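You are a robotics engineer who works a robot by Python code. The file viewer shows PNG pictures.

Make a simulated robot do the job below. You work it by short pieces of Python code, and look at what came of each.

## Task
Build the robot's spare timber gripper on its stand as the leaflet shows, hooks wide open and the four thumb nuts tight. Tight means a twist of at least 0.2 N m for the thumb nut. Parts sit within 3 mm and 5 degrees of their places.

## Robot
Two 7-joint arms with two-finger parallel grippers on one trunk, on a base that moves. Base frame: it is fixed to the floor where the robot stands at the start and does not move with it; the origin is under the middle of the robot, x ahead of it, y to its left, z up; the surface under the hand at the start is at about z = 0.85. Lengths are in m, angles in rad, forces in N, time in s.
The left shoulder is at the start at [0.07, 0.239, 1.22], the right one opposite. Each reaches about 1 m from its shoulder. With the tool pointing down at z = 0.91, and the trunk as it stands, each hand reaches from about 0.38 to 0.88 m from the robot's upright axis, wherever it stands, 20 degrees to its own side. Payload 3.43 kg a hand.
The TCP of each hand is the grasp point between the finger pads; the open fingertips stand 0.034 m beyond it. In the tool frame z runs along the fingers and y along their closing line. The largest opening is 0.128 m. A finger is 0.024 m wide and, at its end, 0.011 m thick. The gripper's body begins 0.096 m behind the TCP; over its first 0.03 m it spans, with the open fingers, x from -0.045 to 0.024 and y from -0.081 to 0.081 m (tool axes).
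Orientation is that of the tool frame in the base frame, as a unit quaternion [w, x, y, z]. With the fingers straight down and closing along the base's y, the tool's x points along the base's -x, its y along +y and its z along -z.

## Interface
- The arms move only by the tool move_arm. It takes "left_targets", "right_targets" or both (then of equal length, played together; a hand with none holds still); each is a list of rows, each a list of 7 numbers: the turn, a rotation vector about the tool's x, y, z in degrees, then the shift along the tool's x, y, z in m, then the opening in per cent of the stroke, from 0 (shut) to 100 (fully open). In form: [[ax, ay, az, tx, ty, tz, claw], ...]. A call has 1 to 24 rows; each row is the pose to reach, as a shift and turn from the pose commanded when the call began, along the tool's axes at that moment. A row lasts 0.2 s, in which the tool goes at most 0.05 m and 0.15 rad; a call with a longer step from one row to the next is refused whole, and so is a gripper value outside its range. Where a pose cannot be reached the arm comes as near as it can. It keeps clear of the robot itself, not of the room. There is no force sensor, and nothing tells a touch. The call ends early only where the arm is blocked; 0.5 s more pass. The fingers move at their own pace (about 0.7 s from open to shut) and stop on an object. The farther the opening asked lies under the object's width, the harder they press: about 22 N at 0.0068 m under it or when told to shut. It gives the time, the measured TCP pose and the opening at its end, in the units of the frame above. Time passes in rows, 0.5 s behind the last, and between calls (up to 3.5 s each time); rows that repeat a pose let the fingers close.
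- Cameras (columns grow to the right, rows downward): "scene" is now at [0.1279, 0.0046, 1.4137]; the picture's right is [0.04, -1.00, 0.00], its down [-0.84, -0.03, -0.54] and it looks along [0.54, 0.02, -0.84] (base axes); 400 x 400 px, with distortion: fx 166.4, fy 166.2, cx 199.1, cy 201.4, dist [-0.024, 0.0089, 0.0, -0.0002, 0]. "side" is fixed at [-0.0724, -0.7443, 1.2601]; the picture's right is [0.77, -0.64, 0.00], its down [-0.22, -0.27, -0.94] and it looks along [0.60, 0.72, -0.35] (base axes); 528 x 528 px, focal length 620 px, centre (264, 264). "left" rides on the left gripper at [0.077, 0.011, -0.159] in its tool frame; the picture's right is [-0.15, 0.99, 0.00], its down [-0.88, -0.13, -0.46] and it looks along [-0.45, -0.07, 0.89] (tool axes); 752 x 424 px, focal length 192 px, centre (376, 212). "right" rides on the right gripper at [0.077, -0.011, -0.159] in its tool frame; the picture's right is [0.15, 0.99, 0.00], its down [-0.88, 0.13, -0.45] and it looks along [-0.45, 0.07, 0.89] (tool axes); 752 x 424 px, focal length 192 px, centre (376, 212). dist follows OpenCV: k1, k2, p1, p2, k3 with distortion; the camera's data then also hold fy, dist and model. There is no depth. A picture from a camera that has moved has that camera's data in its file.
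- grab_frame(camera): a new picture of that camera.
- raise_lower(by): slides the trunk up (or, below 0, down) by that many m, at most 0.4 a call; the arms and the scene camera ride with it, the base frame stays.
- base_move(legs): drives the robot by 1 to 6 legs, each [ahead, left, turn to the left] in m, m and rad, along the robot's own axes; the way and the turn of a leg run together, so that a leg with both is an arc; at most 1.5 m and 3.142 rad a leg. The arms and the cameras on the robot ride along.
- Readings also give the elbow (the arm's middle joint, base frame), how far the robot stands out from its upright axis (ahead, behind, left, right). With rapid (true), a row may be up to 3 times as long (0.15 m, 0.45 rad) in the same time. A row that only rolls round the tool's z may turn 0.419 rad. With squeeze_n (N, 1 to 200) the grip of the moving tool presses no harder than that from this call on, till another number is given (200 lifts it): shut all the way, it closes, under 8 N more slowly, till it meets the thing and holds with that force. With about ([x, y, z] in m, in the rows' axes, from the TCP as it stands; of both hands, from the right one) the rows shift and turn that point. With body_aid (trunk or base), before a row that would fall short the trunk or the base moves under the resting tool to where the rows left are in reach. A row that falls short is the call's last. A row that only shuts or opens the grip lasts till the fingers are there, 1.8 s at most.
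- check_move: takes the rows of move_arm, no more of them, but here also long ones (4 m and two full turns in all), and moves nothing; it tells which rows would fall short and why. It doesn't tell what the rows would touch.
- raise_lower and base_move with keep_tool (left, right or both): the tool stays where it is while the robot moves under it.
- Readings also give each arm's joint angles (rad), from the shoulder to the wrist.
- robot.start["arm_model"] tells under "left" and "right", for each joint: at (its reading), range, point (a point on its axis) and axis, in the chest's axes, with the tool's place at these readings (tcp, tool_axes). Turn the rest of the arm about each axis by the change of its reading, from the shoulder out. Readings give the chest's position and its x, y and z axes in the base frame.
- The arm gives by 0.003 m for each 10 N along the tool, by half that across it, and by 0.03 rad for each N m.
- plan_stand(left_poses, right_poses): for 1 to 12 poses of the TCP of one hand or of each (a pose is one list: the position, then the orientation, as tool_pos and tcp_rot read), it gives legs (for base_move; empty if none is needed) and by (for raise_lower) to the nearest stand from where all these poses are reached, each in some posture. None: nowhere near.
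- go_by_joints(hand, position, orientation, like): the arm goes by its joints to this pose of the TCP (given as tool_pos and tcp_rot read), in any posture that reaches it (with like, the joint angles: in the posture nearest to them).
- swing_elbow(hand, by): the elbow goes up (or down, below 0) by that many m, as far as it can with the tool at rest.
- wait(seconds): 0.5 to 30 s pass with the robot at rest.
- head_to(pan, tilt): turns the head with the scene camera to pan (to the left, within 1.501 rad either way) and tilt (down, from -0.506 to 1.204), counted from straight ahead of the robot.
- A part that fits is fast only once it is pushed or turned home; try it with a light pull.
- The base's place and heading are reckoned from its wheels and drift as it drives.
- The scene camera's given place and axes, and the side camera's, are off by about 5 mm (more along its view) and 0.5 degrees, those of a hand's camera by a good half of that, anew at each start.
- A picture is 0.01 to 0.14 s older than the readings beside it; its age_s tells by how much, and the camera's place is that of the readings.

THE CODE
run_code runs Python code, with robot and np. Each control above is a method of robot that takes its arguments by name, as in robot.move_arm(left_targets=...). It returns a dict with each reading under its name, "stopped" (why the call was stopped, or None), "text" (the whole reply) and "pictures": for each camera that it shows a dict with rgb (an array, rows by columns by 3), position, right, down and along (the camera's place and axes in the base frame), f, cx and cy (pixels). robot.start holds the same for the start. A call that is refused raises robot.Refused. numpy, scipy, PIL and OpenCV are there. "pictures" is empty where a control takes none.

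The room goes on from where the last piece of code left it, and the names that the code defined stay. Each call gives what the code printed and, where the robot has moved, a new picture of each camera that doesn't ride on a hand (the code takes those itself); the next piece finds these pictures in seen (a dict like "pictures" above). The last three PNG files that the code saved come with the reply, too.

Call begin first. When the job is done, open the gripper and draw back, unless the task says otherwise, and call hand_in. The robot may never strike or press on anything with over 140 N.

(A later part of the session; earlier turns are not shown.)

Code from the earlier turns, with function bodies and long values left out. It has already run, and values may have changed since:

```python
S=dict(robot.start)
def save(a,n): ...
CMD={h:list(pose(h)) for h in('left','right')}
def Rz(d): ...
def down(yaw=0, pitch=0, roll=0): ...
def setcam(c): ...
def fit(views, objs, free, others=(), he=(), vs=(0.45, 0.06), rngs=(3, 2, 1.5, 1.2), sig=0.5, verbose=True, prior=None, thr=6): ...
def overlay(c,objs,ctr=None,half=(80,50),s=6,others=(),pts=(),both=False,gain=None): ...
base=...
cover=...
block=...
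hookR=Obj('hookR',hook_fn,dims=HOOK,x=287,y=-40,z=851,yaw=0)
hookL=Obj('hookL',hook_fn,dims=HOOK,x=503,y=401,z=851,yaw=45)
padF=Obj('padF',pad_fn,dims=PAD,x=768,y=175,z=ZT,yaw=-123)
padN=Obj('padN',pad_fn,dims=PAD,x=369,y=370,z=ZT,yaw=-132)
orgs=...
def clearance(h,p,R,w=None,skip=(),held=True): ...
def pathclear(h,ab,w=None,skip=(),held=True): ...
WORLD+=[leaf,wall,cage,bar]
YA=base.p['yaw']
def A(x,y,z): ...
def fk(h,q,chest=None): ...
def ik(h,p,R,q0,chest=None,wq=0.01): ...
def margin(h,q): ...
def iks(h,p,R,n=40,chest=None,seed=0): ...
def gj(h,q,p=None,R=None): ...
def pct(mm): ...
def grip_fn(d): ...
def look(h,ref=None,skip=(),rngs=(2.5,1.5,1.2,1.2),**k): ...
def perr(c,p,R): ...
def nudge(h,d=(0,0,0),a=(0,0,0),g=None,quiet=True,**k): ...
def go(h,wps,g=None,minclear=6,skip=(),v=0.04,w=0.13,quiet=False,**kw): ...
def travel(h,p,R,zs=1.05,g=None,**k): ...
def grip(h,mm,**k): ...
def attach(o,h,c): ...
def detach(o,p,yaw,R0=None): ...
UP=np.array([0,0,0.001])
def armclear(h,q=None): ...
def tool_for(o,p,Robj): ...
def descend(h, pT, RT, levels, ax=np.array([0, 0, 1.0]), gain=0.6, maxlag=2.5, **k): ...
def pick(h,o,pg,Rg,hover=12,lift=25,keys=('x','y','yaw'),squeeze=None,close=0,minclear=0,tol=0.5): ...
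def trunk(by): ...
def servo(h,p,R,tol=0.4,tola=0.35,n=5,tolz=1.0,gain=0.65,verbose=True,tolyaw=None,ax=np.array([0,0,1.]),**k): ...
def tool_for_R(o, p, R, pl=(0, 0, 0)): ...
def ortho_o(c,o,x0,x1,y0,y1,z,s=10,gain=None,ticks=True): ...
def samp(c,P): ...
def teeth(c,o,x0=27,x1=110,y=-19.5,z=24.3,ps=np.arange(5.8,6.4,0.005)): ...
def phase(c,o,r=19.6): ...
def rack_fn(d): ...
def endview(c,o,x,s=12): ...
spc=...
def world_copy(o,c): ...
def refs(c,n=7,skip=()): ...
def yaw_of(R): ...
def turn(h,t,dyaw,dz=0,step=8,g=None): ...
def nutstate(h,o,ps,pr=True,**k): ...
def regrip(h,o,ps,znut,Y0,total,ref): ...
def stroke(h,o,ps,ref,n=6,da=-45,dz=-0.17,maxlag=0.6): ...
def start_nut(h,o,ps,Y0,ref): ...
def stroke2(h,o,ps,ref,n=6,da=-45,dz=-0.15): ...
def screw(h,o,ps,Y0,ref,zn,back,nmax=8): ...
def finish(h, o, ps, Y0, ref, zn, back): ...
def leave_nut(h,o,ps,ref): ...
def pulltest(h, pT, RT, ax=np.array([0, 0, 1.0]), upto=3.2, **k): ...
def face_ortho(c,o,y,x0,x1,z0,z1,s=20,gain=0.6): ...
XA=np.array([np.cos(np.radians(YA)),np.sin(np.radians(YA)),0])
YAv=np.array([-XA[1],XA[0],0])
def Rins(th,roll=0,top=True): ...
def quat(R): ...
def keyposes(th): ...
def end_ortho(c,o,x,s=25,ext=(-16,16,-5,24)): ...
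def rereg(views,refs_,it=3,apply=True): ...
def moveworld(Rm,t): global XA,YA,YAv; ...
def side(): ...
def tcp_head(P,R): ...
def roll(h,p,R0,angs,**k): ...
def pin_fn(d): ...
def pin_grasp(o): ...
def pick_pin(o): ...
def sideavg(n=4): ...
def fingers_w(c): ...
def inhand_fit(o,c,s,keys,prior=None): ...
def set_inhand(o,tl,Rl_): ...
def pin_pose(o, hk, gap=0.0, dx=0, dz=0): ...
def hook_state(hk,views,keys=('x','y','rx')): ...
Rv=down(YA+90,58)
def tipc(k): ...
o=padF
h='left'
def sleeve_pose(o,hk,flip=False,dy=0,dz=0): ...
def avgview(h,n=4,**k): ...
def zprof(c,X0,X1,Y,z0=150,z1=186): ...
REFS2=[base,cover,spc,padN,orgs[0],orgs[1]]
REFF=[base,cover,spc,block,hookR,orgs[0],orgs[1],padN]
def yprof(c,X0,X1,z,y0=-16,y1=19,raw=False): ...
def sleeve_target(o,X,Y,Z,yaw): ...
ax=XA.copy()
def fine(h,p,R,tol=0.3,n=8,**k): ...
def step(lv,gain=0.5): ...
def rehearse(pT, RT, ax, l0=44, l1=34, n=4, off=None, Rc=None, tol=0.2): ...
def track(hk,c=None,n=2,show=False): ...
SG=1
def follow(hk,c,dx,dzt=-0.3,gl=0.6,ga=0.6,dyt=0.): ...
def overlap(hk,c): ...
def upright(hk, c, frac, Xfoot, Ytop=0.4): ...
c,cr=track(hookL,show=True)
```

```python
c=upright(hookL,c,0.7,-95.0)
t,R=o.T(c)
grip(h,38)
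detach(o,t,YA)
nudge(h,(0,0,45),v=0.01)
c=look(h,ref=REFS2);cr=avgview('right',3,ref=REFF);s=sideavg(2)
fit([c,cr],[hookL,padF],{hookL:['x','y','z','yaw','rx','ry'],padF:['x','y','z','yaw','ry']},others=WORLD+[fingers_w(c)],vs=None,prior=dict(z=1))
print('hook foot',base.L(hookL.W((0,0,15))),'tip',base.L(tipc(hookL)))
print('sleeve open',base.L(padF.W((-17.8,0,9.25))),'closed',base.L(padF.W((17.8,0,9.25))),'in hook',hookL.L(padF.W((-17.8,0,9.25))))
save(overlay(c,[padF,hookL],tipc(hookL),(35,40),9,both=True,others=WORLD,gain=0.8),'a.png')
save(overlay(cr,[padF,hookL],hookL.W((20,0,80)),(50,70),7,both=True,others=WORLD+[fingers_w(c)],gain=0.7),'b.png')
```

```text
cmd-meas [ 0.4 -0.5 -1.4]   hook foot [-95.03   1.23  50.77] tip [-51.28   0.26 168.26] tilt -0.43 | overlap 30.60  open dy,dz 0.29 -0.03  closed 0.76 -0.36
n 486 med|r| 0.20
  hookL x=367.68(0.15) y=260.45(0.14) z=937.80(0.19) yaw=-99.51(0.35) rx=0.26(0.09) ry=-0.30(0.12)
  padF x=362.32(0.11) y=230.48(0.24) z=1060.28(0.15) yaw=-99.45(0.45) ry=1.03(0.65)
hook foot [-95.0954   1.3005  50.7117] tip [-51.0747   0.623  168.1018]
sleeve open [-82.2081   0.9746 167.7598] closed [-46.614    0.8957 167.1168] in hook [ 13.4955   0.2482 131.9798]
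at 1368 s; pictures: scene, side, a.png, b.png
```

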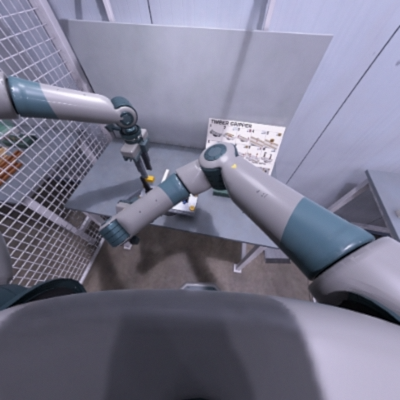

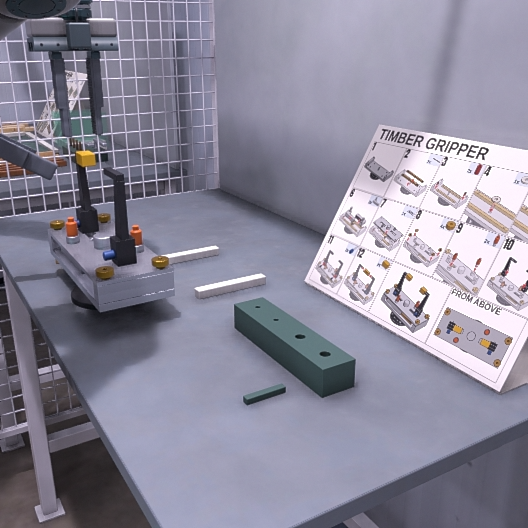

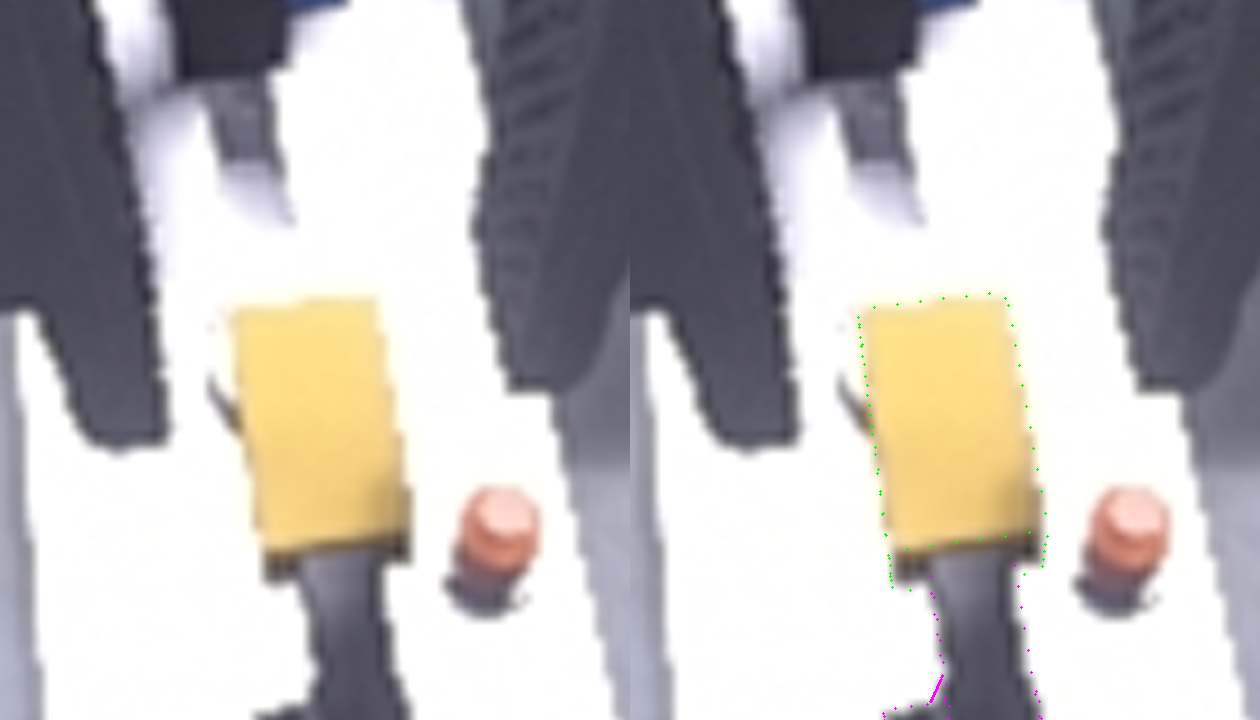

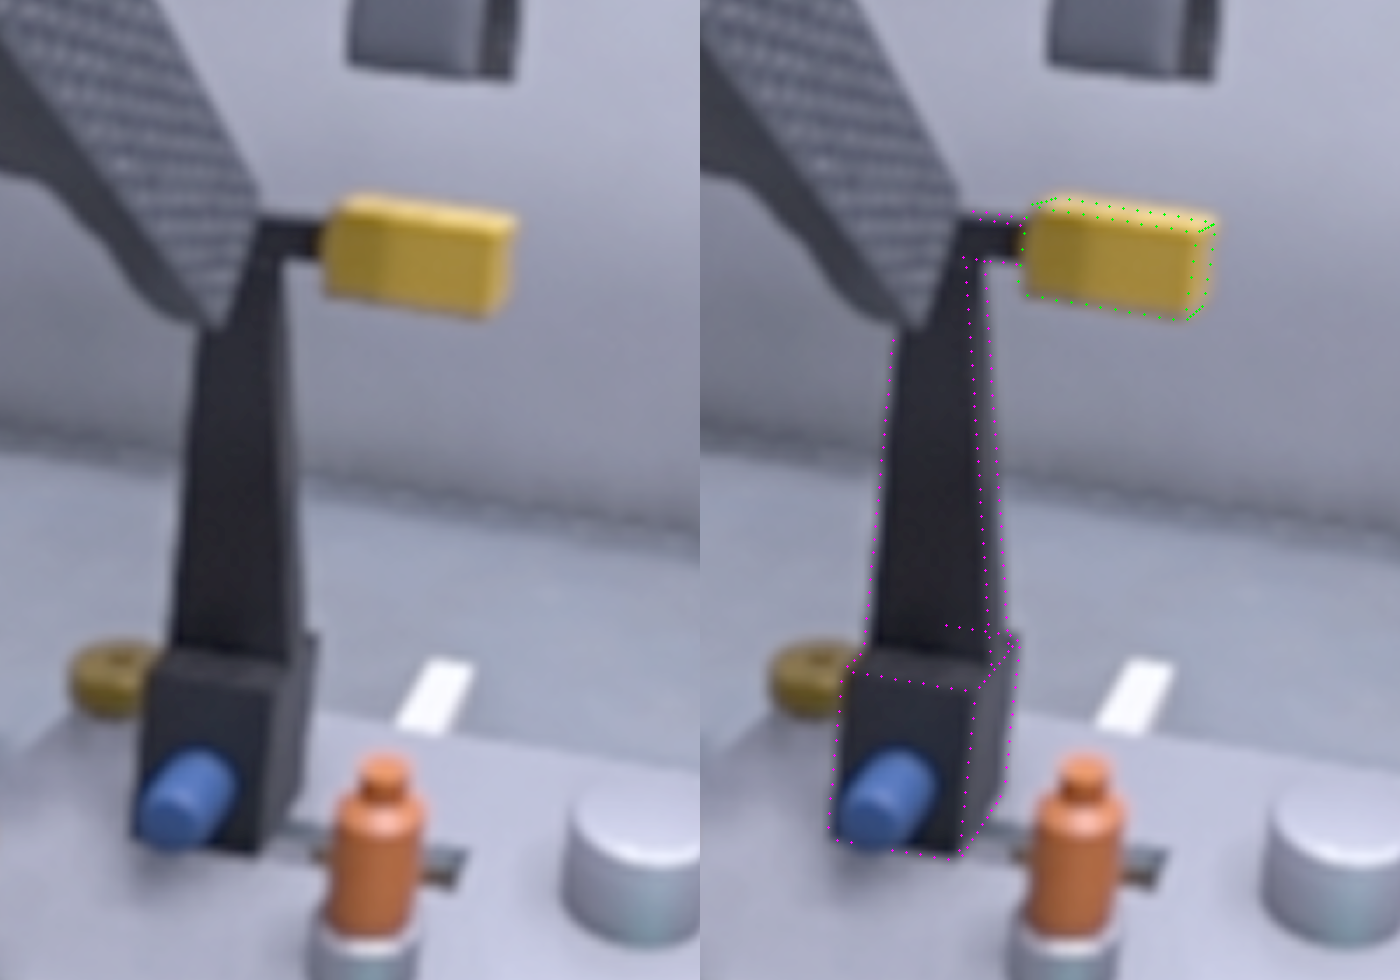

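```python
o=padN;print(o.p,o.d is padF.d,base.L(o.W((0,0,0))))
pg=o.W((0,0,37));Rg=down(o.p['yaw'])
print(clearance(h,pg,Rg,w=38)[:5])
go(h,[(A(-65,0,255),down(YA)),(np.r_[pg[:2],1.15],Rg),(pg+110*UP,Rg)],minclear=10)
print(S['left_elbow'],armclear(h))
REFN=[base,cover,spc,hookL,orgs[0],orgs[1]]
c1=look(h,ref=REFN)
go(h,[(pg+26*UP,Rg)],v=0.025)
c2=look(h,ref=REFN);cr=avgview('right',2,ref=[base,cover,spc,block,hookR,hookL,orgs[0],orgs[1]])
print(S['left_elbow'],armclear(h))
fit([c1,c2],[o]+REFN,{o:['x','y','yaw']},others=WORLD)
save(overlay(c2,[o],o.W((0,0,9)),(40,35),9,both=True,others=WORLD),'a.png')
save(overlay(cr,[o],o.W((0,0,9)),(30,30),10,both=True,others=WORLD),'b.png')
```

```text
{'x': np.float64(362.71440626494257), 'y': np.float64(375.2976832432171), 'z': 850.2, 'yaw': np.float64(-134.93722670239086), 'rx': 0, 'ry': 0} True [-207.5473  -22.136   -51.8901]
[(3.0, 'table'), (8.4, 'padN'), (15.3, 'hookL'), (26.6, 'cover'), (27.0, 'base')]
clear [(26.2, 'hookL'), (34.2, 'padF'), (41.1, 'cover')]
left at [0.3614 0.377  0.9958] err mm [-1.3  1.7 -1.4] deg [-0.21 -0.09 -0.03] w 0.0380
[0.1243, 0.5321, 1.424] [(92, 'hookL'), (175, 'cage'), (191, 'base')]
clear [(13.4, 'padN'), (18.0, 'hookL'), (26.6, 'cover')]
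left at [0.3624 0.3756 0.9135] err mm [-0.3  0.3  0.3] deg [-0.21 -0.09 -0.03] w 0.0380
[0.1383, 0.5072, 1.3732] [(46, 'hookL'), (113, 'base'), (119, 'cover')]
n 700 med|r| 0.21
  padN x=362.92(0.16) y=375.26(0.15) yaw=-135.28(0.33)
at 1372 s; pictures: scene, side, a.png, b.png
```

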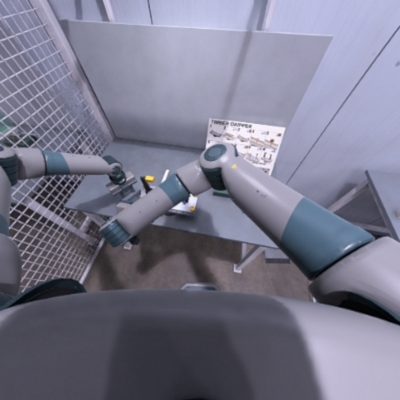

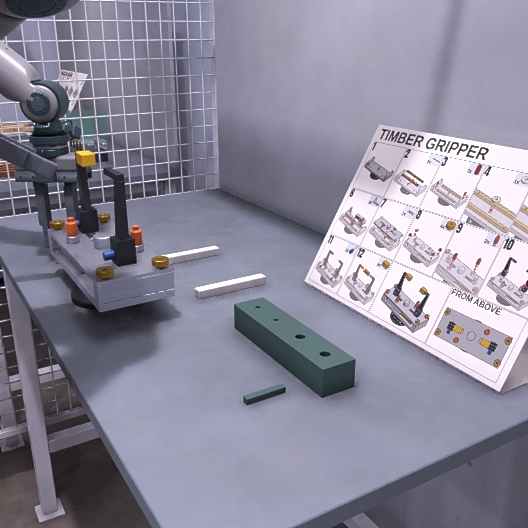

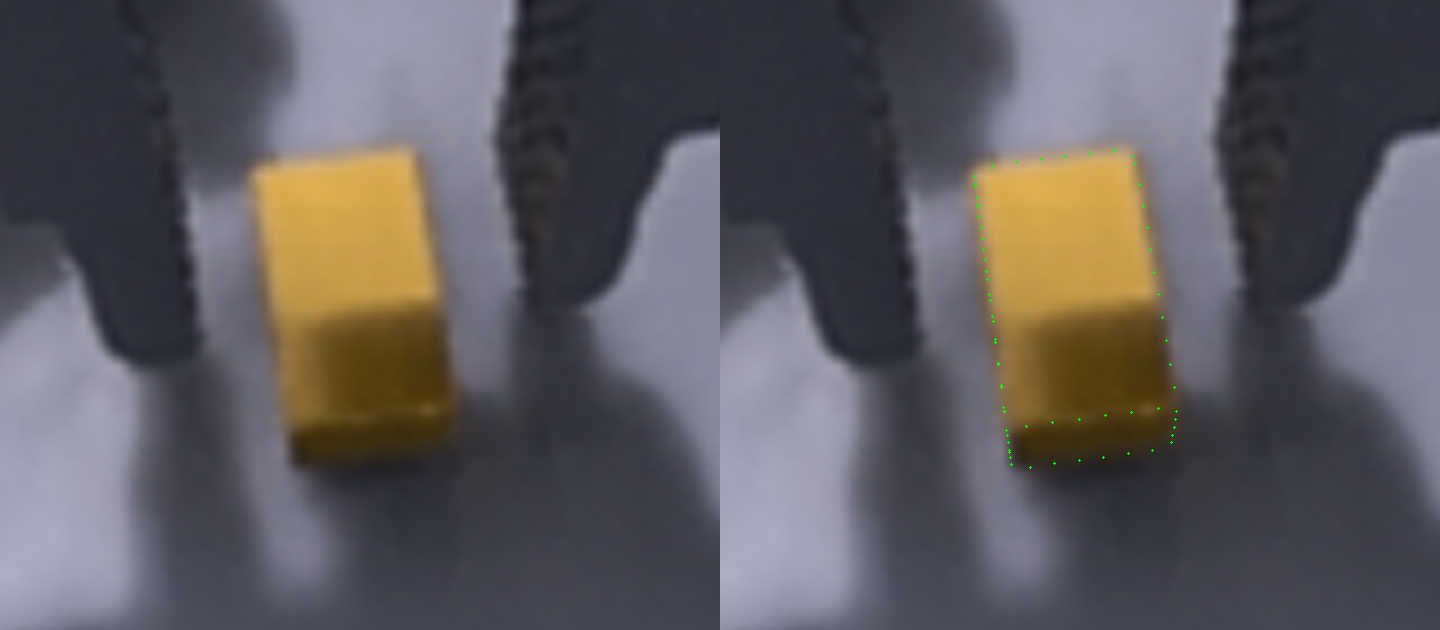

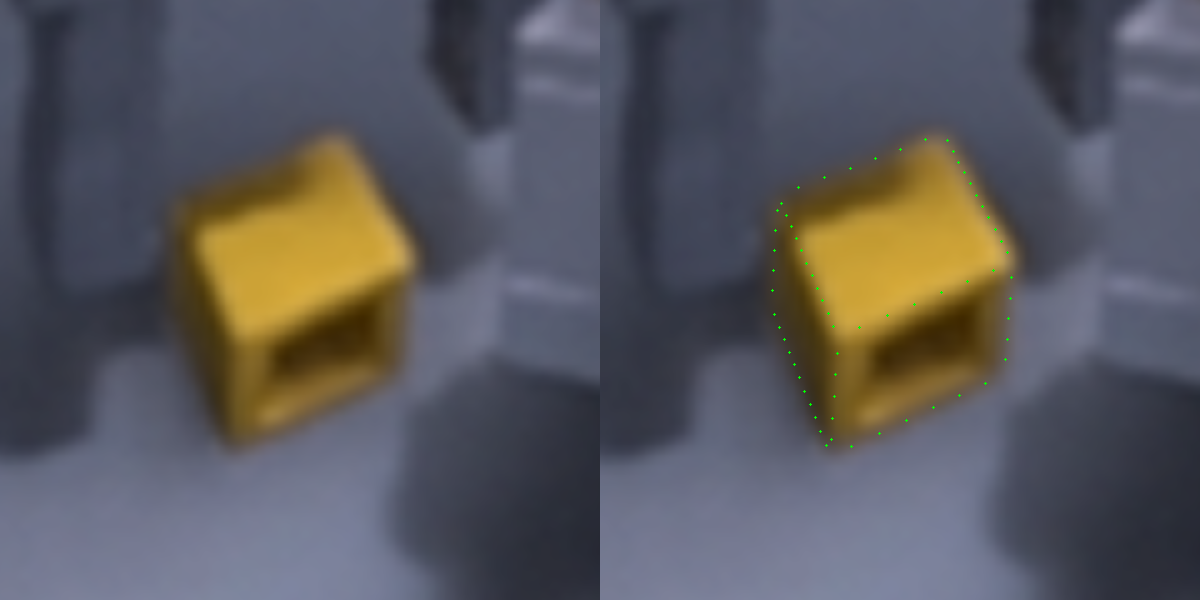

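```python
pg=o.W((0,0,37));Rg=down(o.p['yaw'])
c=pick(h,o,pg,Rg,hover=20,lift=30,keys=('x','y','yaw'))
o.p.update(y=0.4*o.p['y'],yaw=0.2*o.p['yaw'])
go('right',[(A(55,-108,195),Rv)],minclear=25)
print(S['right_elbow'],S['right_joint angles'])
REFF=[base,cover,spc,block,hookL,padF,orgs[0],orgs[1]]
REFS2=[base,cover,spc,block,orgs[0],orgs[1],padF]
SG=-1;ax=-XA
pT,RT,seat=sleeve_target(o,64.2,1.5,167.8,YA)
go(h,[(np.r_[CMD[h][0][:2],1.0],Rg),(np.r_[CMD[h][0][:2]+np.array([0.01,0.015]),1.15],Rg),(pT+0.045*ax+52*UP,RT),(pT+0.045*ax,RT)],minclear=8,v=0.035)
print(S['left_joint angles'],S['left_elbow'])
c,cr=track(hookR,show=True)
```

```text
clear [(9.5, 'padN'), (17.7, 'hookL'), (23.0, 'table')]
left at [0.3618 0.3755 0.9078] err mm [-1.1  0.2  0.6] deg [-0.27 -0.24  0.31] w 0.0380
  servo [ 0.43 -0.64 -0.94] [ 0.26  0.22 -0.44]
  servo [-0.11  0.25 -1.56] [0.28 0.17 0.17]
  servo [-0.09  0.2  -1.08] [0.28 0.18 0.15]
  servo [ 0.37 -0.44  1.06] [0.32 0.16 0.15]
at grasp [ 0.0888 -1.1294  0.3891] [0.2933 0.1194 0.1608]
at grasp [-0.0309  0.9235 -0.1108] [0.2898 0.0972 0.0848]
gripped 21.1 [-0.6564  0.9498 -0.6763] [0.3617 0.0478 0.0815]
expected [ 0.35 -1.33 37.67] w 0.0211
n 64 med|r| 0.25
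  padN x=0.69(0.20) y=-0.31(0.12) yaw=-0.97(0.48)
clear [(64.0, 'padF'), (69.4, 'hookL'), (70.3, 'hookR')]
right at [0.2365 0.1315 1.0957] err mm [ 1.   1.4 -1.4] deg [-0.06  0.2   0.24] w 0.1281
[0.2065, -0.1055, 1.3378] [1.316, -0.298, -2.053, 1.836, 0.527, -2.023, 2.353]
clear [(13.5, 'hookR'), (16.9, 'hookL'), (30.2, 'cover')]
left at [0.3488 0.1472 1.0992] err mm [-0.4  0.   0.9] deg [-0.07  0.12  0.13] w 0.0211
[1.693, 0.552, -2.068, 1.789, 1.58, -1.119, -0.515] [0.2043, 0.4199, 1.484]
   hook foot [94.86  1.44 50.75] tip [ 50.11   3.   167.85] tilt 0.07 | overlap -12.76  open dy,dz 1.79 1.67  closed 3.11 1.59
at 1383 s; pictures: scene, side, a.png, b.png
```

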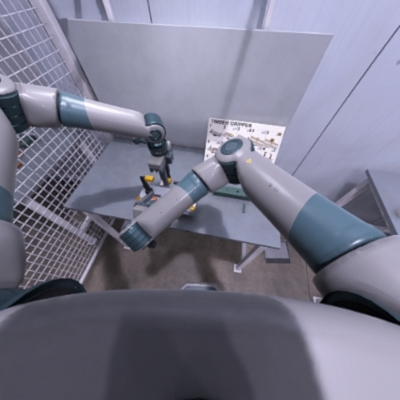

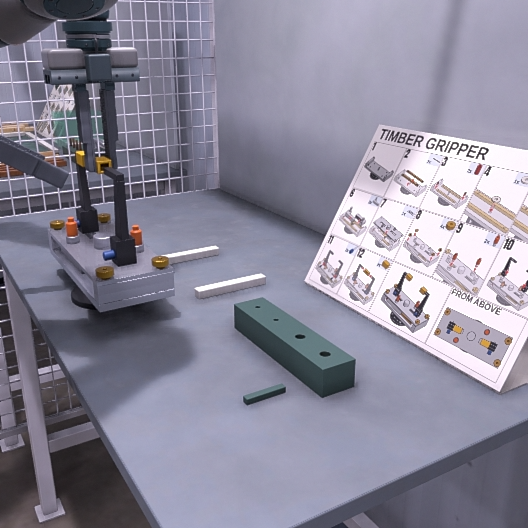

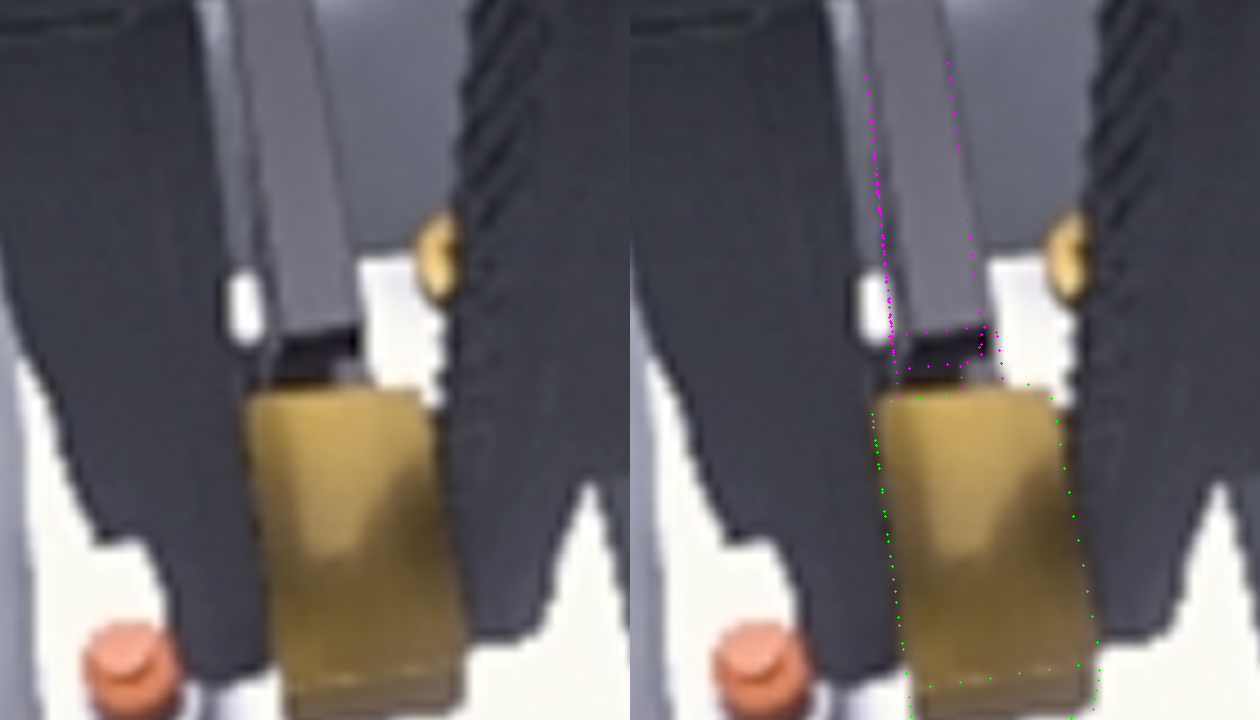

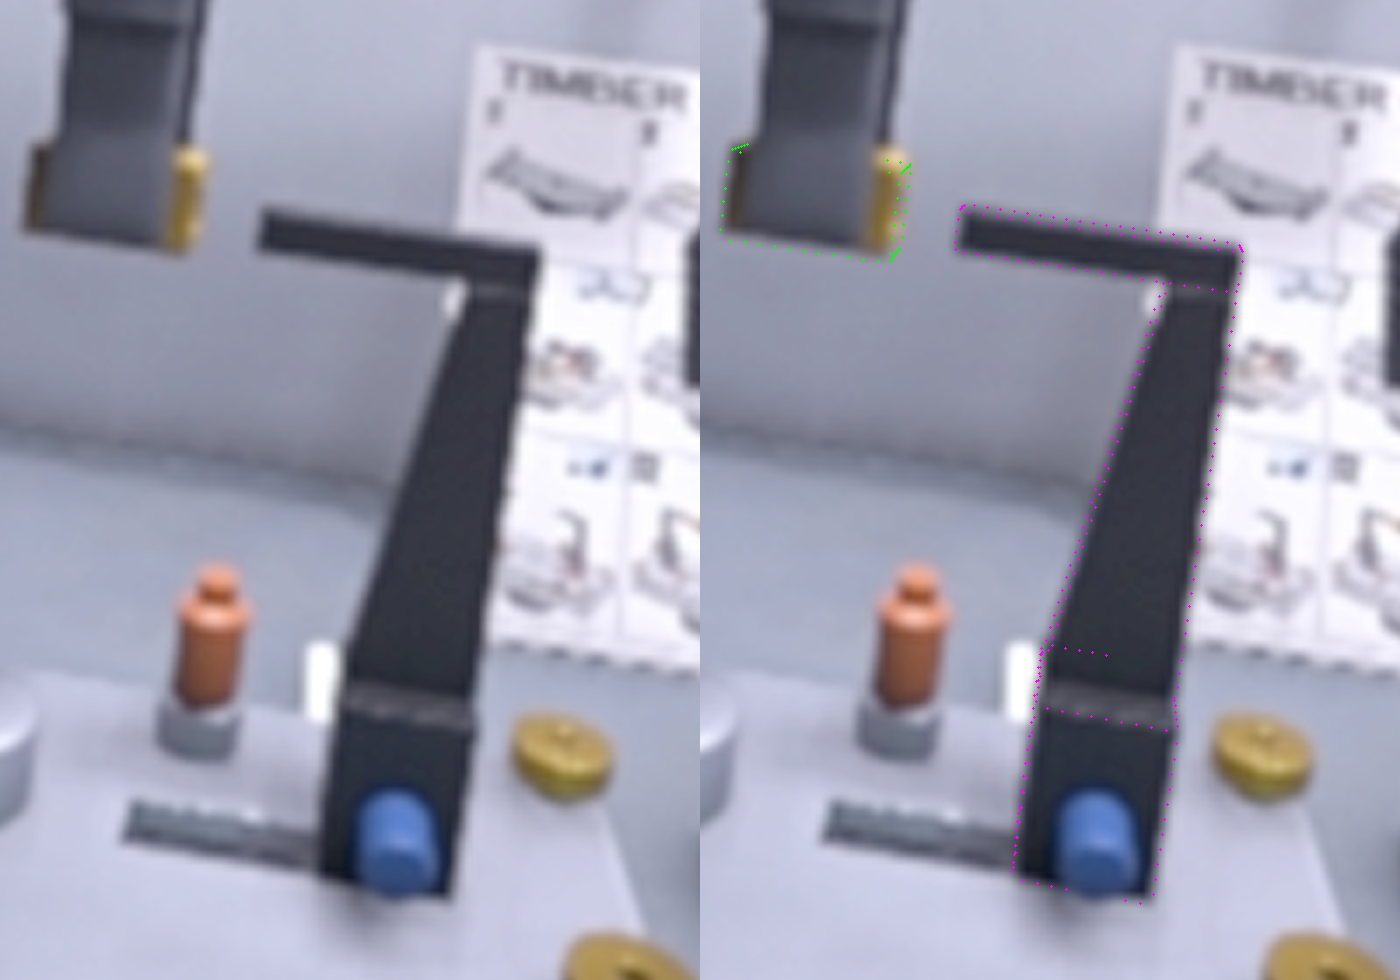

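```python
c=avgview(h,3,ref=REFS2);cr=avgview('right',4,ref=REFF);print(c['dv'],cr['dv'])
wc=world_copy(o,c);wc.ns={}
xo=base.L(wc.W((17.8,0,9.25)));xc=base.L(wc.W((-17.8,0,9.25)));print('model open end',xo,'closed',xc)
print('bar',zprof(cr,54,60,2.3),zprof(cr,68,76,2))
print('sleeve open',zprof(cr,xo[0]-3.5,xo[0]-1.5,-3,152,188),'closed',zprof(cr,xc[0]+1.5,xc[0]+3.5,-3,152,188))
for X in (54,62,72,82,92): print('bar',X,yprof(c,X-2,X+2,172.2,-7,12))
fit([c,cr],[wc],{wc:['x','y','z','ry']},others=[q for q in WORLD if q.frame=='w']+[fingers_w(c)],vs=None)
print(base.L(wc.W((17.8,0,9.25))),base.L(wc.W((-17.8,0,9.25))))
s=sideavg(3)
save(overlay(s,[wc,hookR],tipc(hookR),(25,20),14,both=True,others=WORLD+[fingers_w(c)],gain=0.8),'c.png')
save(overlay(cr,[wc,hookR],tipc(hookR),(40,22),11,both=True,others=WORLD+[fingers_w(c)],gain=0.8),'b.png')
save(overlay(c,[hookR],tipc(hookR),(22,28),14,both=True,others=WORLD,gain=0.8),'a.png')
```

```text
[ 0.0681 -0.3416 -0.0328 -0.0592  0.0467 -0.0165] [-0.3139  0.0985  0.0987 -0.0243  0.0151  0.0016]
model open end [ 37.2863   1.6701 169.4989] closed [  1.6865   1.6458 169.3806]
bar [162.7  171.82 167.26   9.12] [162.8  171.69 167.25   8.89]
sleeve open [160.03 179.61 169.82  19.58] closed [160.37 180.49 170.43  20.12]
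bar 54 [-4.7   8.22  1.76 12.92]
bar 62 [-3.81  8.43  2.31 12.25]
bar 72 [-3.47 10.93  3.73 14.4 ]
bar 82 [-3.61 10.94  3.66 14.55]
bar 92 [-3.96 10.93  3.49 14.89]
n 86 med|r| 0.22
  padN_w x=349.41(0.15) y=147.43(0.17) z=1063.45(0.17) ry=-0.95(0.63)
[ 37.0778   1.661  170.9643] [  1.4849   1.6363 170.2546]
at 1383 s; pictures: c.png, b.png, a.png
```

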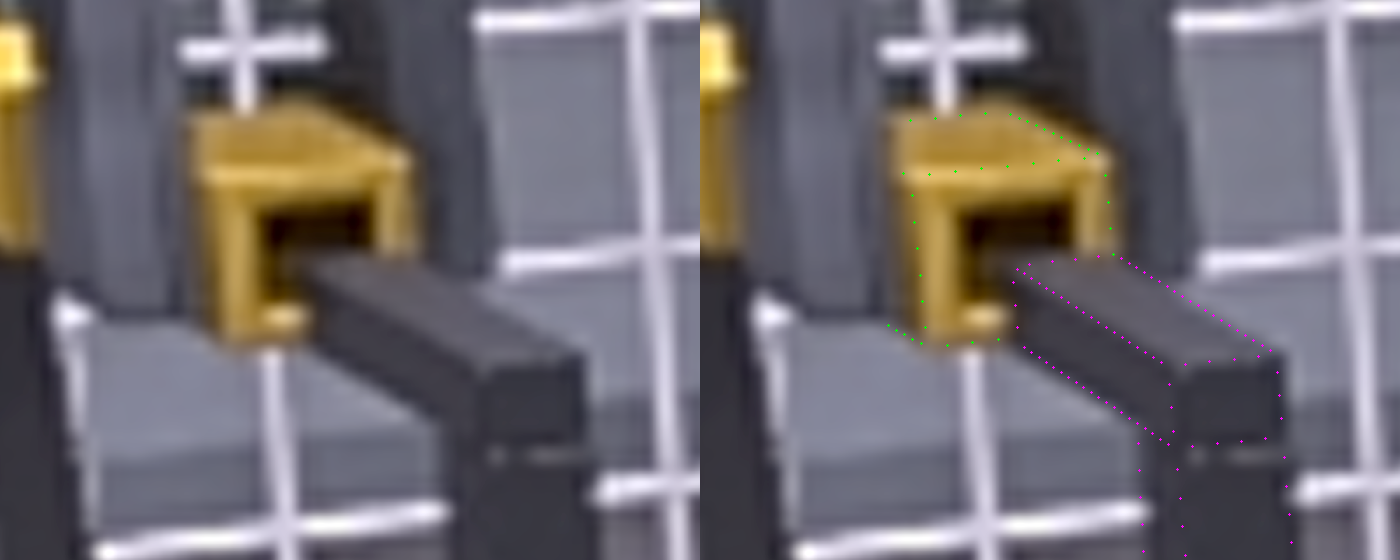

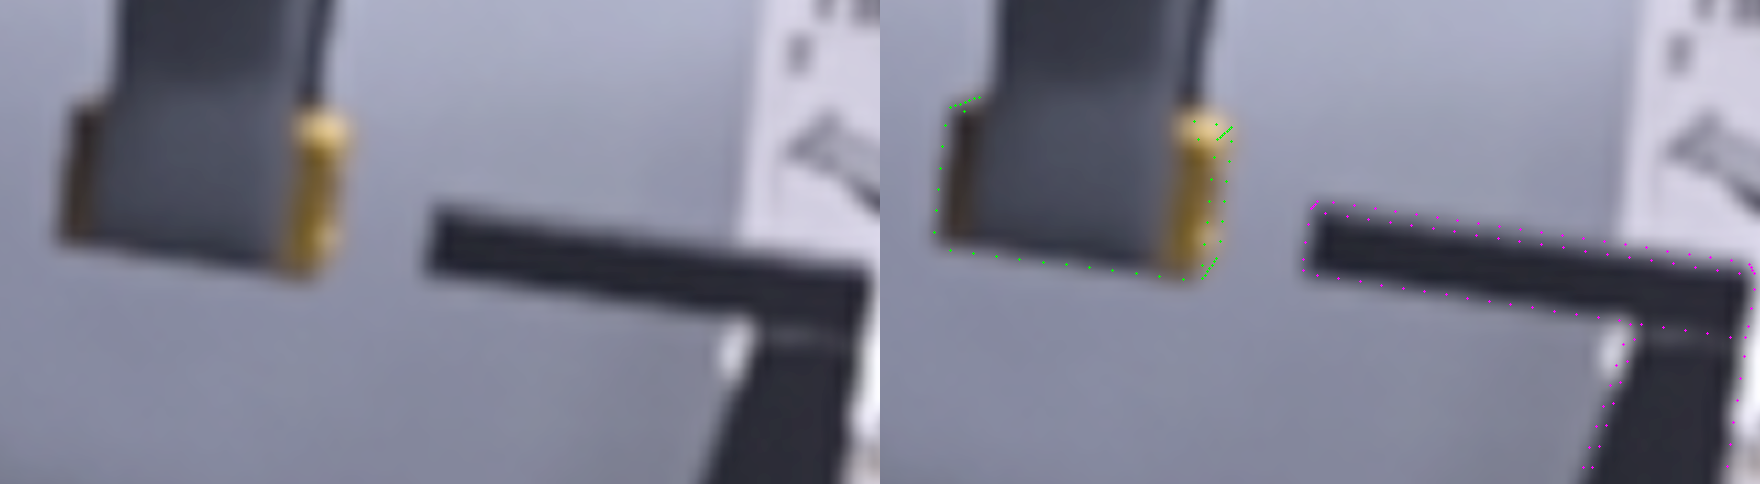

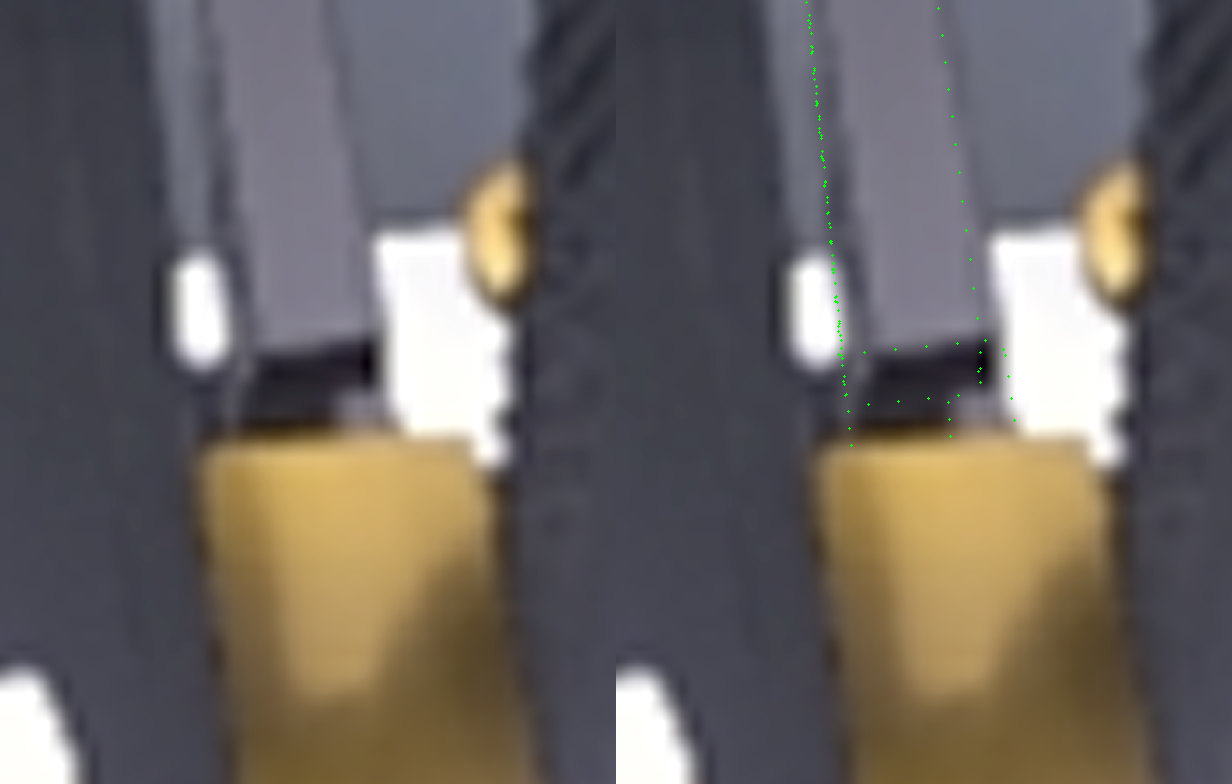

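```python
o.p['z']=36.8
s=sideavg(4);fit([s],[base,cover,spc,block,hookL,padF,orgs[0],orgs[1]],{},others=WORLD+[fingers_w(c),world_copy(o,c)],rngs=(1.5,1.2),verbose=False);SDV=s['dv'].copy();print(SDV)
def track(hk,c=None,n=2,show=False):
    c=c or look(h,ref=REFS2);cr=avgview('right',n,ref=REFF);wc=world_copy(o,c);s=sideavg(n);s['dv']=SDV.copy();setcam(s)
    fit([s,cr],[hk],{hk:['x','y','z','yaw','rx','ry']},others=WORLD+[wc,fingers_w(c)],vs=None,rngs=(2.5,2,1.5,1.2),verbose=False,prior=dict(z=0.5,yaw=0.7,rx=1))
    oe=hk.L(wc.W((-17.8*SG,0,9.25)));ce=hk.L(wc.W((17.8*SG,0,9.25)));zc=hk.d['H']-hk.d['tt']/2
    print('   hook foot',np.round(base.L(hk.W((0,0,15))),2),'tip',np.round(base.L(tipc(hk)),2),'tilt %.2f yaw %.2f'%(hk.p['ry'],hk.p['yaw']-YA-180),'| overlap %.2f  open dy,dz %.2f %.2f  closed %.2f %.2f'%(hk.d['t1']-oe[0],oe[1],oe[2]-zc,ce[1],ce[2]-zc))
    if show:
        save(overlay(s,[wc,hk],tipc(hk),(25,20),14,both=True,others=WORLD+[fingers_w(c)],gain=0.8),'c.png')
        save(overlay(c,[o,hk],tipc(hk),(25,30),12,both=True,others=WORLD,gain=0.8),'a.png')
        save(overlay(cr,[wc,hk],hk.W((20,0,100)),(50,40),8,both=True,others=WORLD+[fingers_w(c)],gain=0.7),'b.png')
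    return c,cr
hookR.p['yaw']=YA+180
c=track(hookR)[0];c=track(hookR,c)[0]
for dx in (4,3,1.5,0): c=follow(hookR,c,dx,dzt=0,gl=0.8,ga=0.7)
c,cr=track(hookR,n=3,show=True)
```

```text
[ 0.1046  0.2054 -0.2087  0.0004 -0.0087  0.0047]
   hook foot [94.75  1.41 50.63] tip [ 50.05   1.86 167.76] tilt 0.04 yaw -0.24 | overlap -12.76  open dy,dz 0.25 2.61  closed 0.42 2.52
   hook foot [94.76  1.4  50.61] tip [ 50.06   1.96 167.74] tilt 0.04 yaw -0.32 | overlap -12.77  open dy,dz 0.37 2.63  closed 0.59 2.53
cmd-meas [-1.2  0.8 -1. ]   hook foot [94.76  1.4  50.58] tip [ 49.96   2.18 167.68] tilt 0.08 yaw -0.52 | overlap -9.30  open dy,dz 0.64 0.62  closed 1.00 0.54
cmd-meas [-0.7 -0.  -2.9]   hook foot [94.79  1.4  50.59] tip [ 49.96   2.11 167.67] tilt 0.10 yaw -0.47 | overlap -5.84  open dy,dz 0.03 0.47  closed 0.04 0.39
cmd-meas [-1.5 -0.7 -1. ]   hook foot [94.75  1.41 50.57] tip [ 49.93   2.12 167.66] tilt 0.09 yaw -0.44 | overlap -4.93  open dy,dz -0.48 -0.87  closed -0.49 -0.97
cmd-meas [-1.1 -0.2 -1.4]   hook foot [94.75  1.41 50.57] tip [ 49.96   2.13 167.67] tilt 0.08 yaw -0.46 | overlap -4.63  open dy,dz -0.01 -0.15  closed -0.02 -0.25
   hook foot [94.76  1.4  50.57] tip [ 49.95   2.14 167.66] tilt 0.09 yaw -0.45 | overlap -4.64  open dy,dz 0.02 -0.12  closed -0.00 -0.22
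at 1385 s; pictures: scene, side, c.png, a.png, b.png
```

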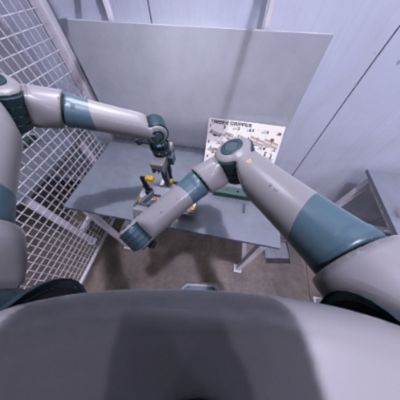

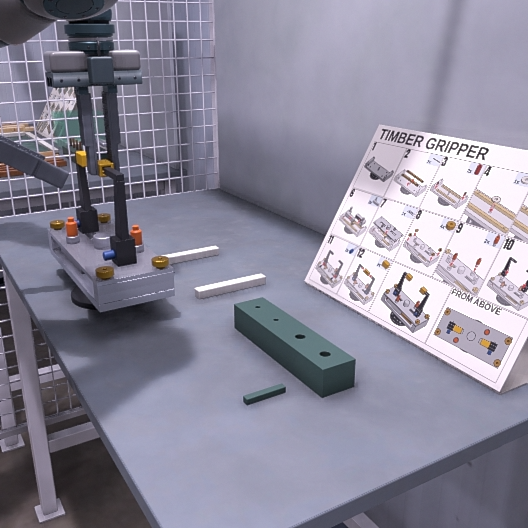

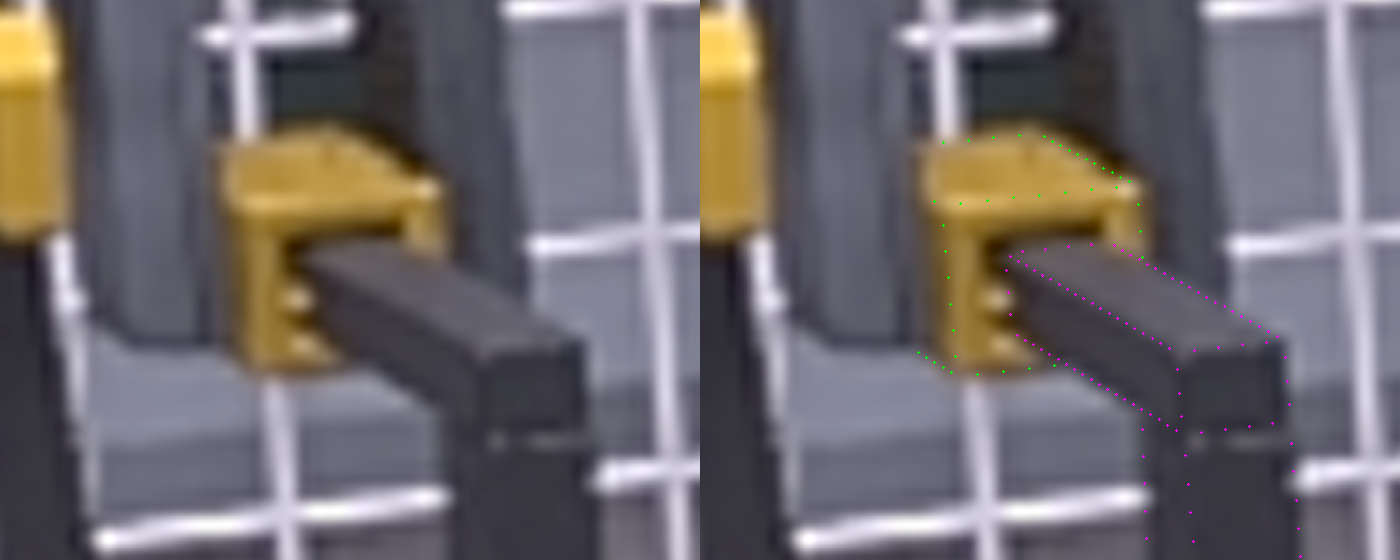

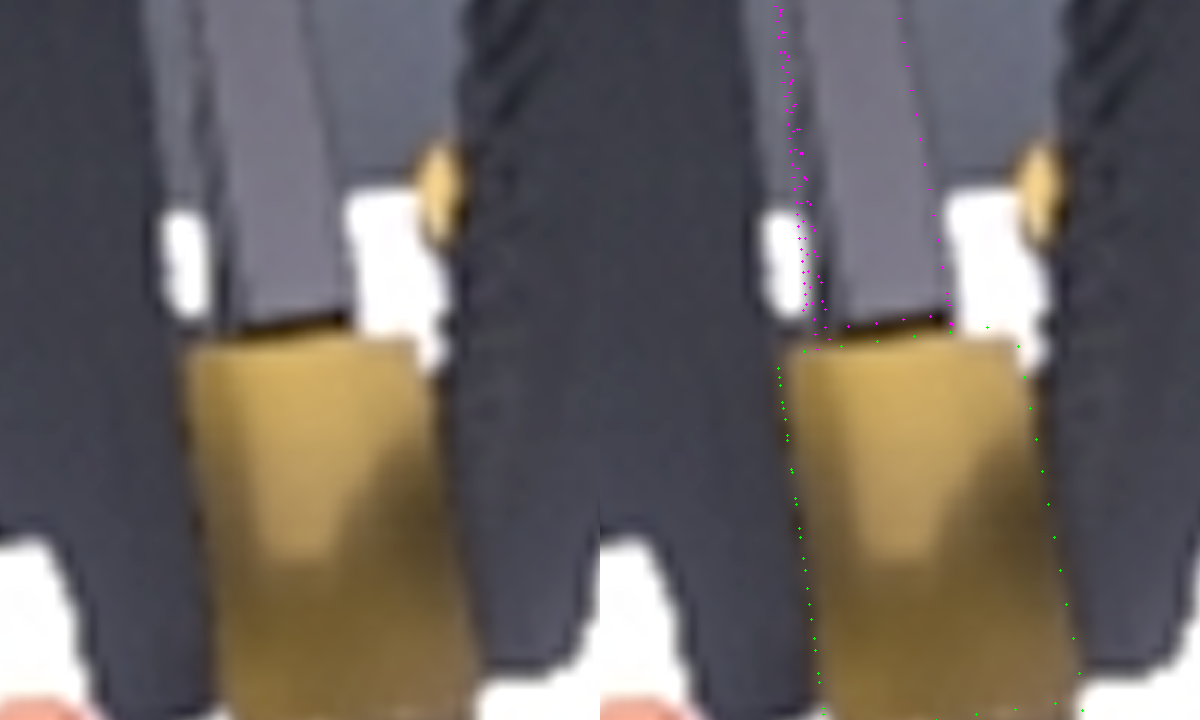

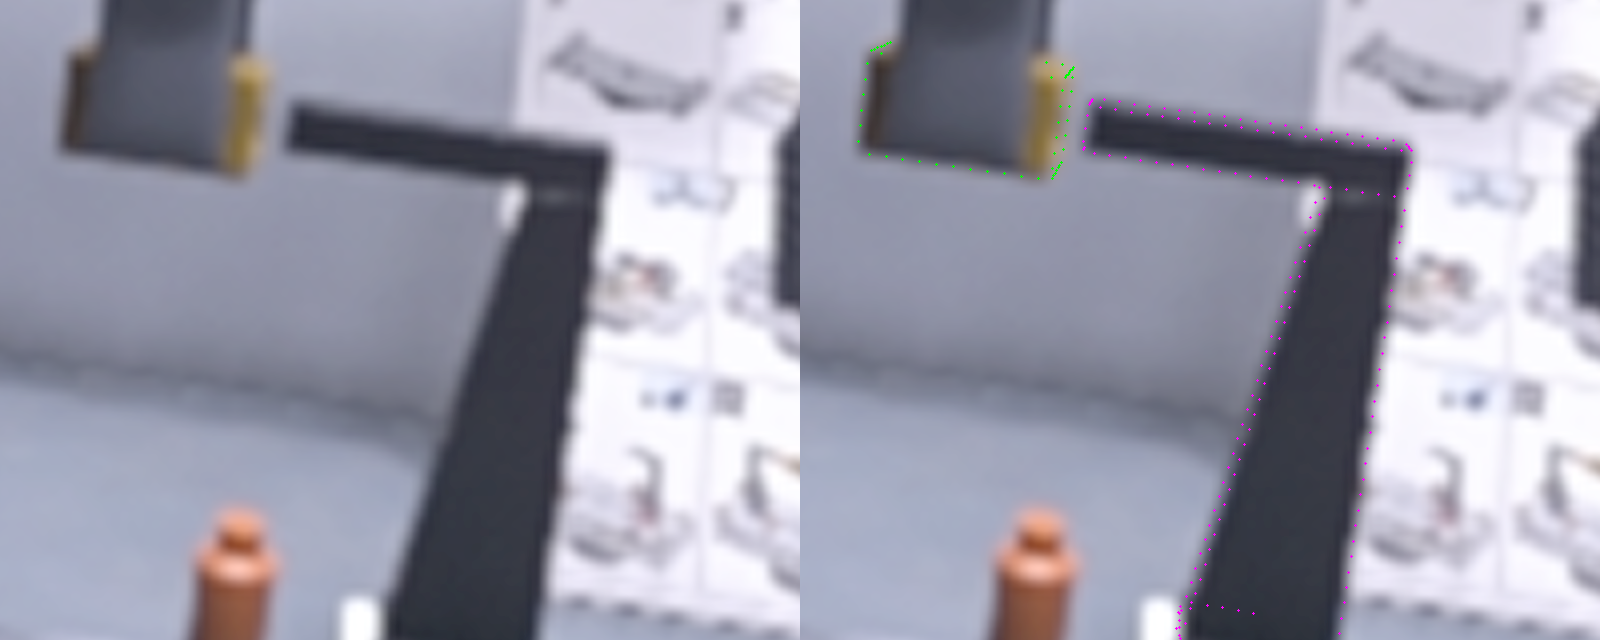

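```python
import inspect
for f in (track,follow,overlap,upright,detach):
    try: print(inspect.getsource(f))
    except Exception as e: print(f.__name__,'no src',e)
print(h,o is padN,SG,ax)
r=track(hookR,show=True)
c=r[0]
print(overlap(hookR,c))
```

```text
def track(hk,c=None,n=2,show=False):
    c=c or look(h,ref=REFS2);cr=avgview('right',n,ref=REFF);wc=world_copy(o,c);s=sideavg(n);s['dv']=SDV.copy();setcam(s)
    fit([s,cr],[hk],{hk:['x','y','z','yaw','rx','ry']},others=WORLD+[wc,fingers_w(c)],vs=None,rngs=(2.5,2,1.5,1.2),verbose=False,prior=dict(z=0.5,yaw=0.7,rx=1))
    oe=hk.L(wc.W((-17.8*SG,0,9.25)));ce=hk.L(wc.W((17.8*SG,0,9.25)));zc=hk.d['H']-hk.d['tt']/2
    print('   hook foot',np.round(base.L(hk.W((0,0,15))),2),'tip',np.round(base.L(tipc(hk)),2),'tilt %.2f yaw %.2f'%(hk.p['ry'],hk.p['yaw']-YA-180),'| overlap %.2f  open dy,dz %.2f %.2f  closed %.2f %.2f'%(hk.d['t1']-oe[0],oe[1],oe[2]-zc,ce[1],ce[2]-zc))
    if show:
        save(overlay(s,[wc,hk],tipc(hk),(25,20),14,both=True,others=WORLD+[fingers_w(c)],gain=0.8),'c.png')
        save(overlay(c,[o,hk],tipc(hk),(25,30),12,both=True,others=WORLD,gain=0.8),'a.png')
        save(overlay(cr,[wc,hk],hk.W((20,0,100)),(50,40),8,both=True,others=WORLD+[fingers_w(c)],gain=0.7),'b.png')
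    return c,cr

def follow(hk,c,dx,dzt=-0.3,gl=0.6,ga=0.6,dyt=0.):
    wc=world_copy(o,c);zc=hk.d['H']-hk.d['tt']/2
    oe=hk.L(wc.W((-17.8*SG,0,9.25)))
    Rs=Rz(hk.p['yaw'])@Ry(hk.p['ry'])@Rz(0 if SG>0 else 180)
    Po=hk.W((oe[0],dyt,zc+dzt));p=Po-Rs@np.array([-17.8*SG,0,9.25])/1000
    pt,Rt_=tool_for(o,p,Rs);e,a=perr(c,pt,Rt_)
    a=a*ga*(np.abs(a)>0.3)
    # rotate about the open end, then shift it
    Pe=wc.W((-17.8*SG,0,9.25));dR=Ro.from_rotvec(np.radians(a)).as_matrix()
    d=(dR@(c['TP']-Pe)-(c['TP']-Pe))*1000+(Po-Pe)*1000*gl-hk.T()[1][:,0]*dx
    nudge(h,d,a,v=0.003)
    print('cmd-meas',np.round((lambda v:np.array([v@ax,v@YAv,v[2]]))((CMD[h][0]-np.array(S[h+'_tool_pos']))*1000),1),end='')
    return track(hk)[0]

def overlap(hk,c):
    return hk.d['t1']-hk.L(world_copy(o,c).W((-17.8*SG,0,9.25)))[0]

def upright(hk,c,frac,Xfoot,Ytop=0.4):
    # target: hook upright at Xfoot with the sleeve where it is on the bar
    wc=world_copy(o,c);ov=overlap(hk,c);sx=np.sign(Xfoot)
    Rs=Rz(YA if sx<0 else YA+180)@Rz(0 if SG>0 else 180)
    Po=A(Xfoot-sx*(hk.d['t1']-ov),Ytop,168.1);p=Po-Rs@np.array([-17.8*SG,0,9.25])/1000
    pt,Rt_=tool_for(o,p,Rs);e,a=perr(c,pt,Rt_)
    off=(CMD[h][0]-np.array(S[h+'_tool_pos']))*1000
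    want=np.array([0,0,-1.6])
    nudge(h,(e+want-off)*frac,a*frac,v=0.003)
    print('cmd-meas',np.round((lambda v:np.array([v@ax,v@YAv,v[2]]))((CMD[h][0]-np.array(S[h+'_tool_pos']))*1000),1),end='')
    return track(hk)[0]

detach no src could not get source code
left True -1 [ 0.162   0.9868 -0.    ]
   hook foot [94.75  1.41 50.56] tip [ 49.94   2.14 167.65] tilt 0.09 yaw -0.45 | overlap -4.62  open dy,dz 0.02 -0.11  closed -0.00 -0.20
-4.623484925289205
at 1385 s; pictures: c.png, a.png, b.png
```

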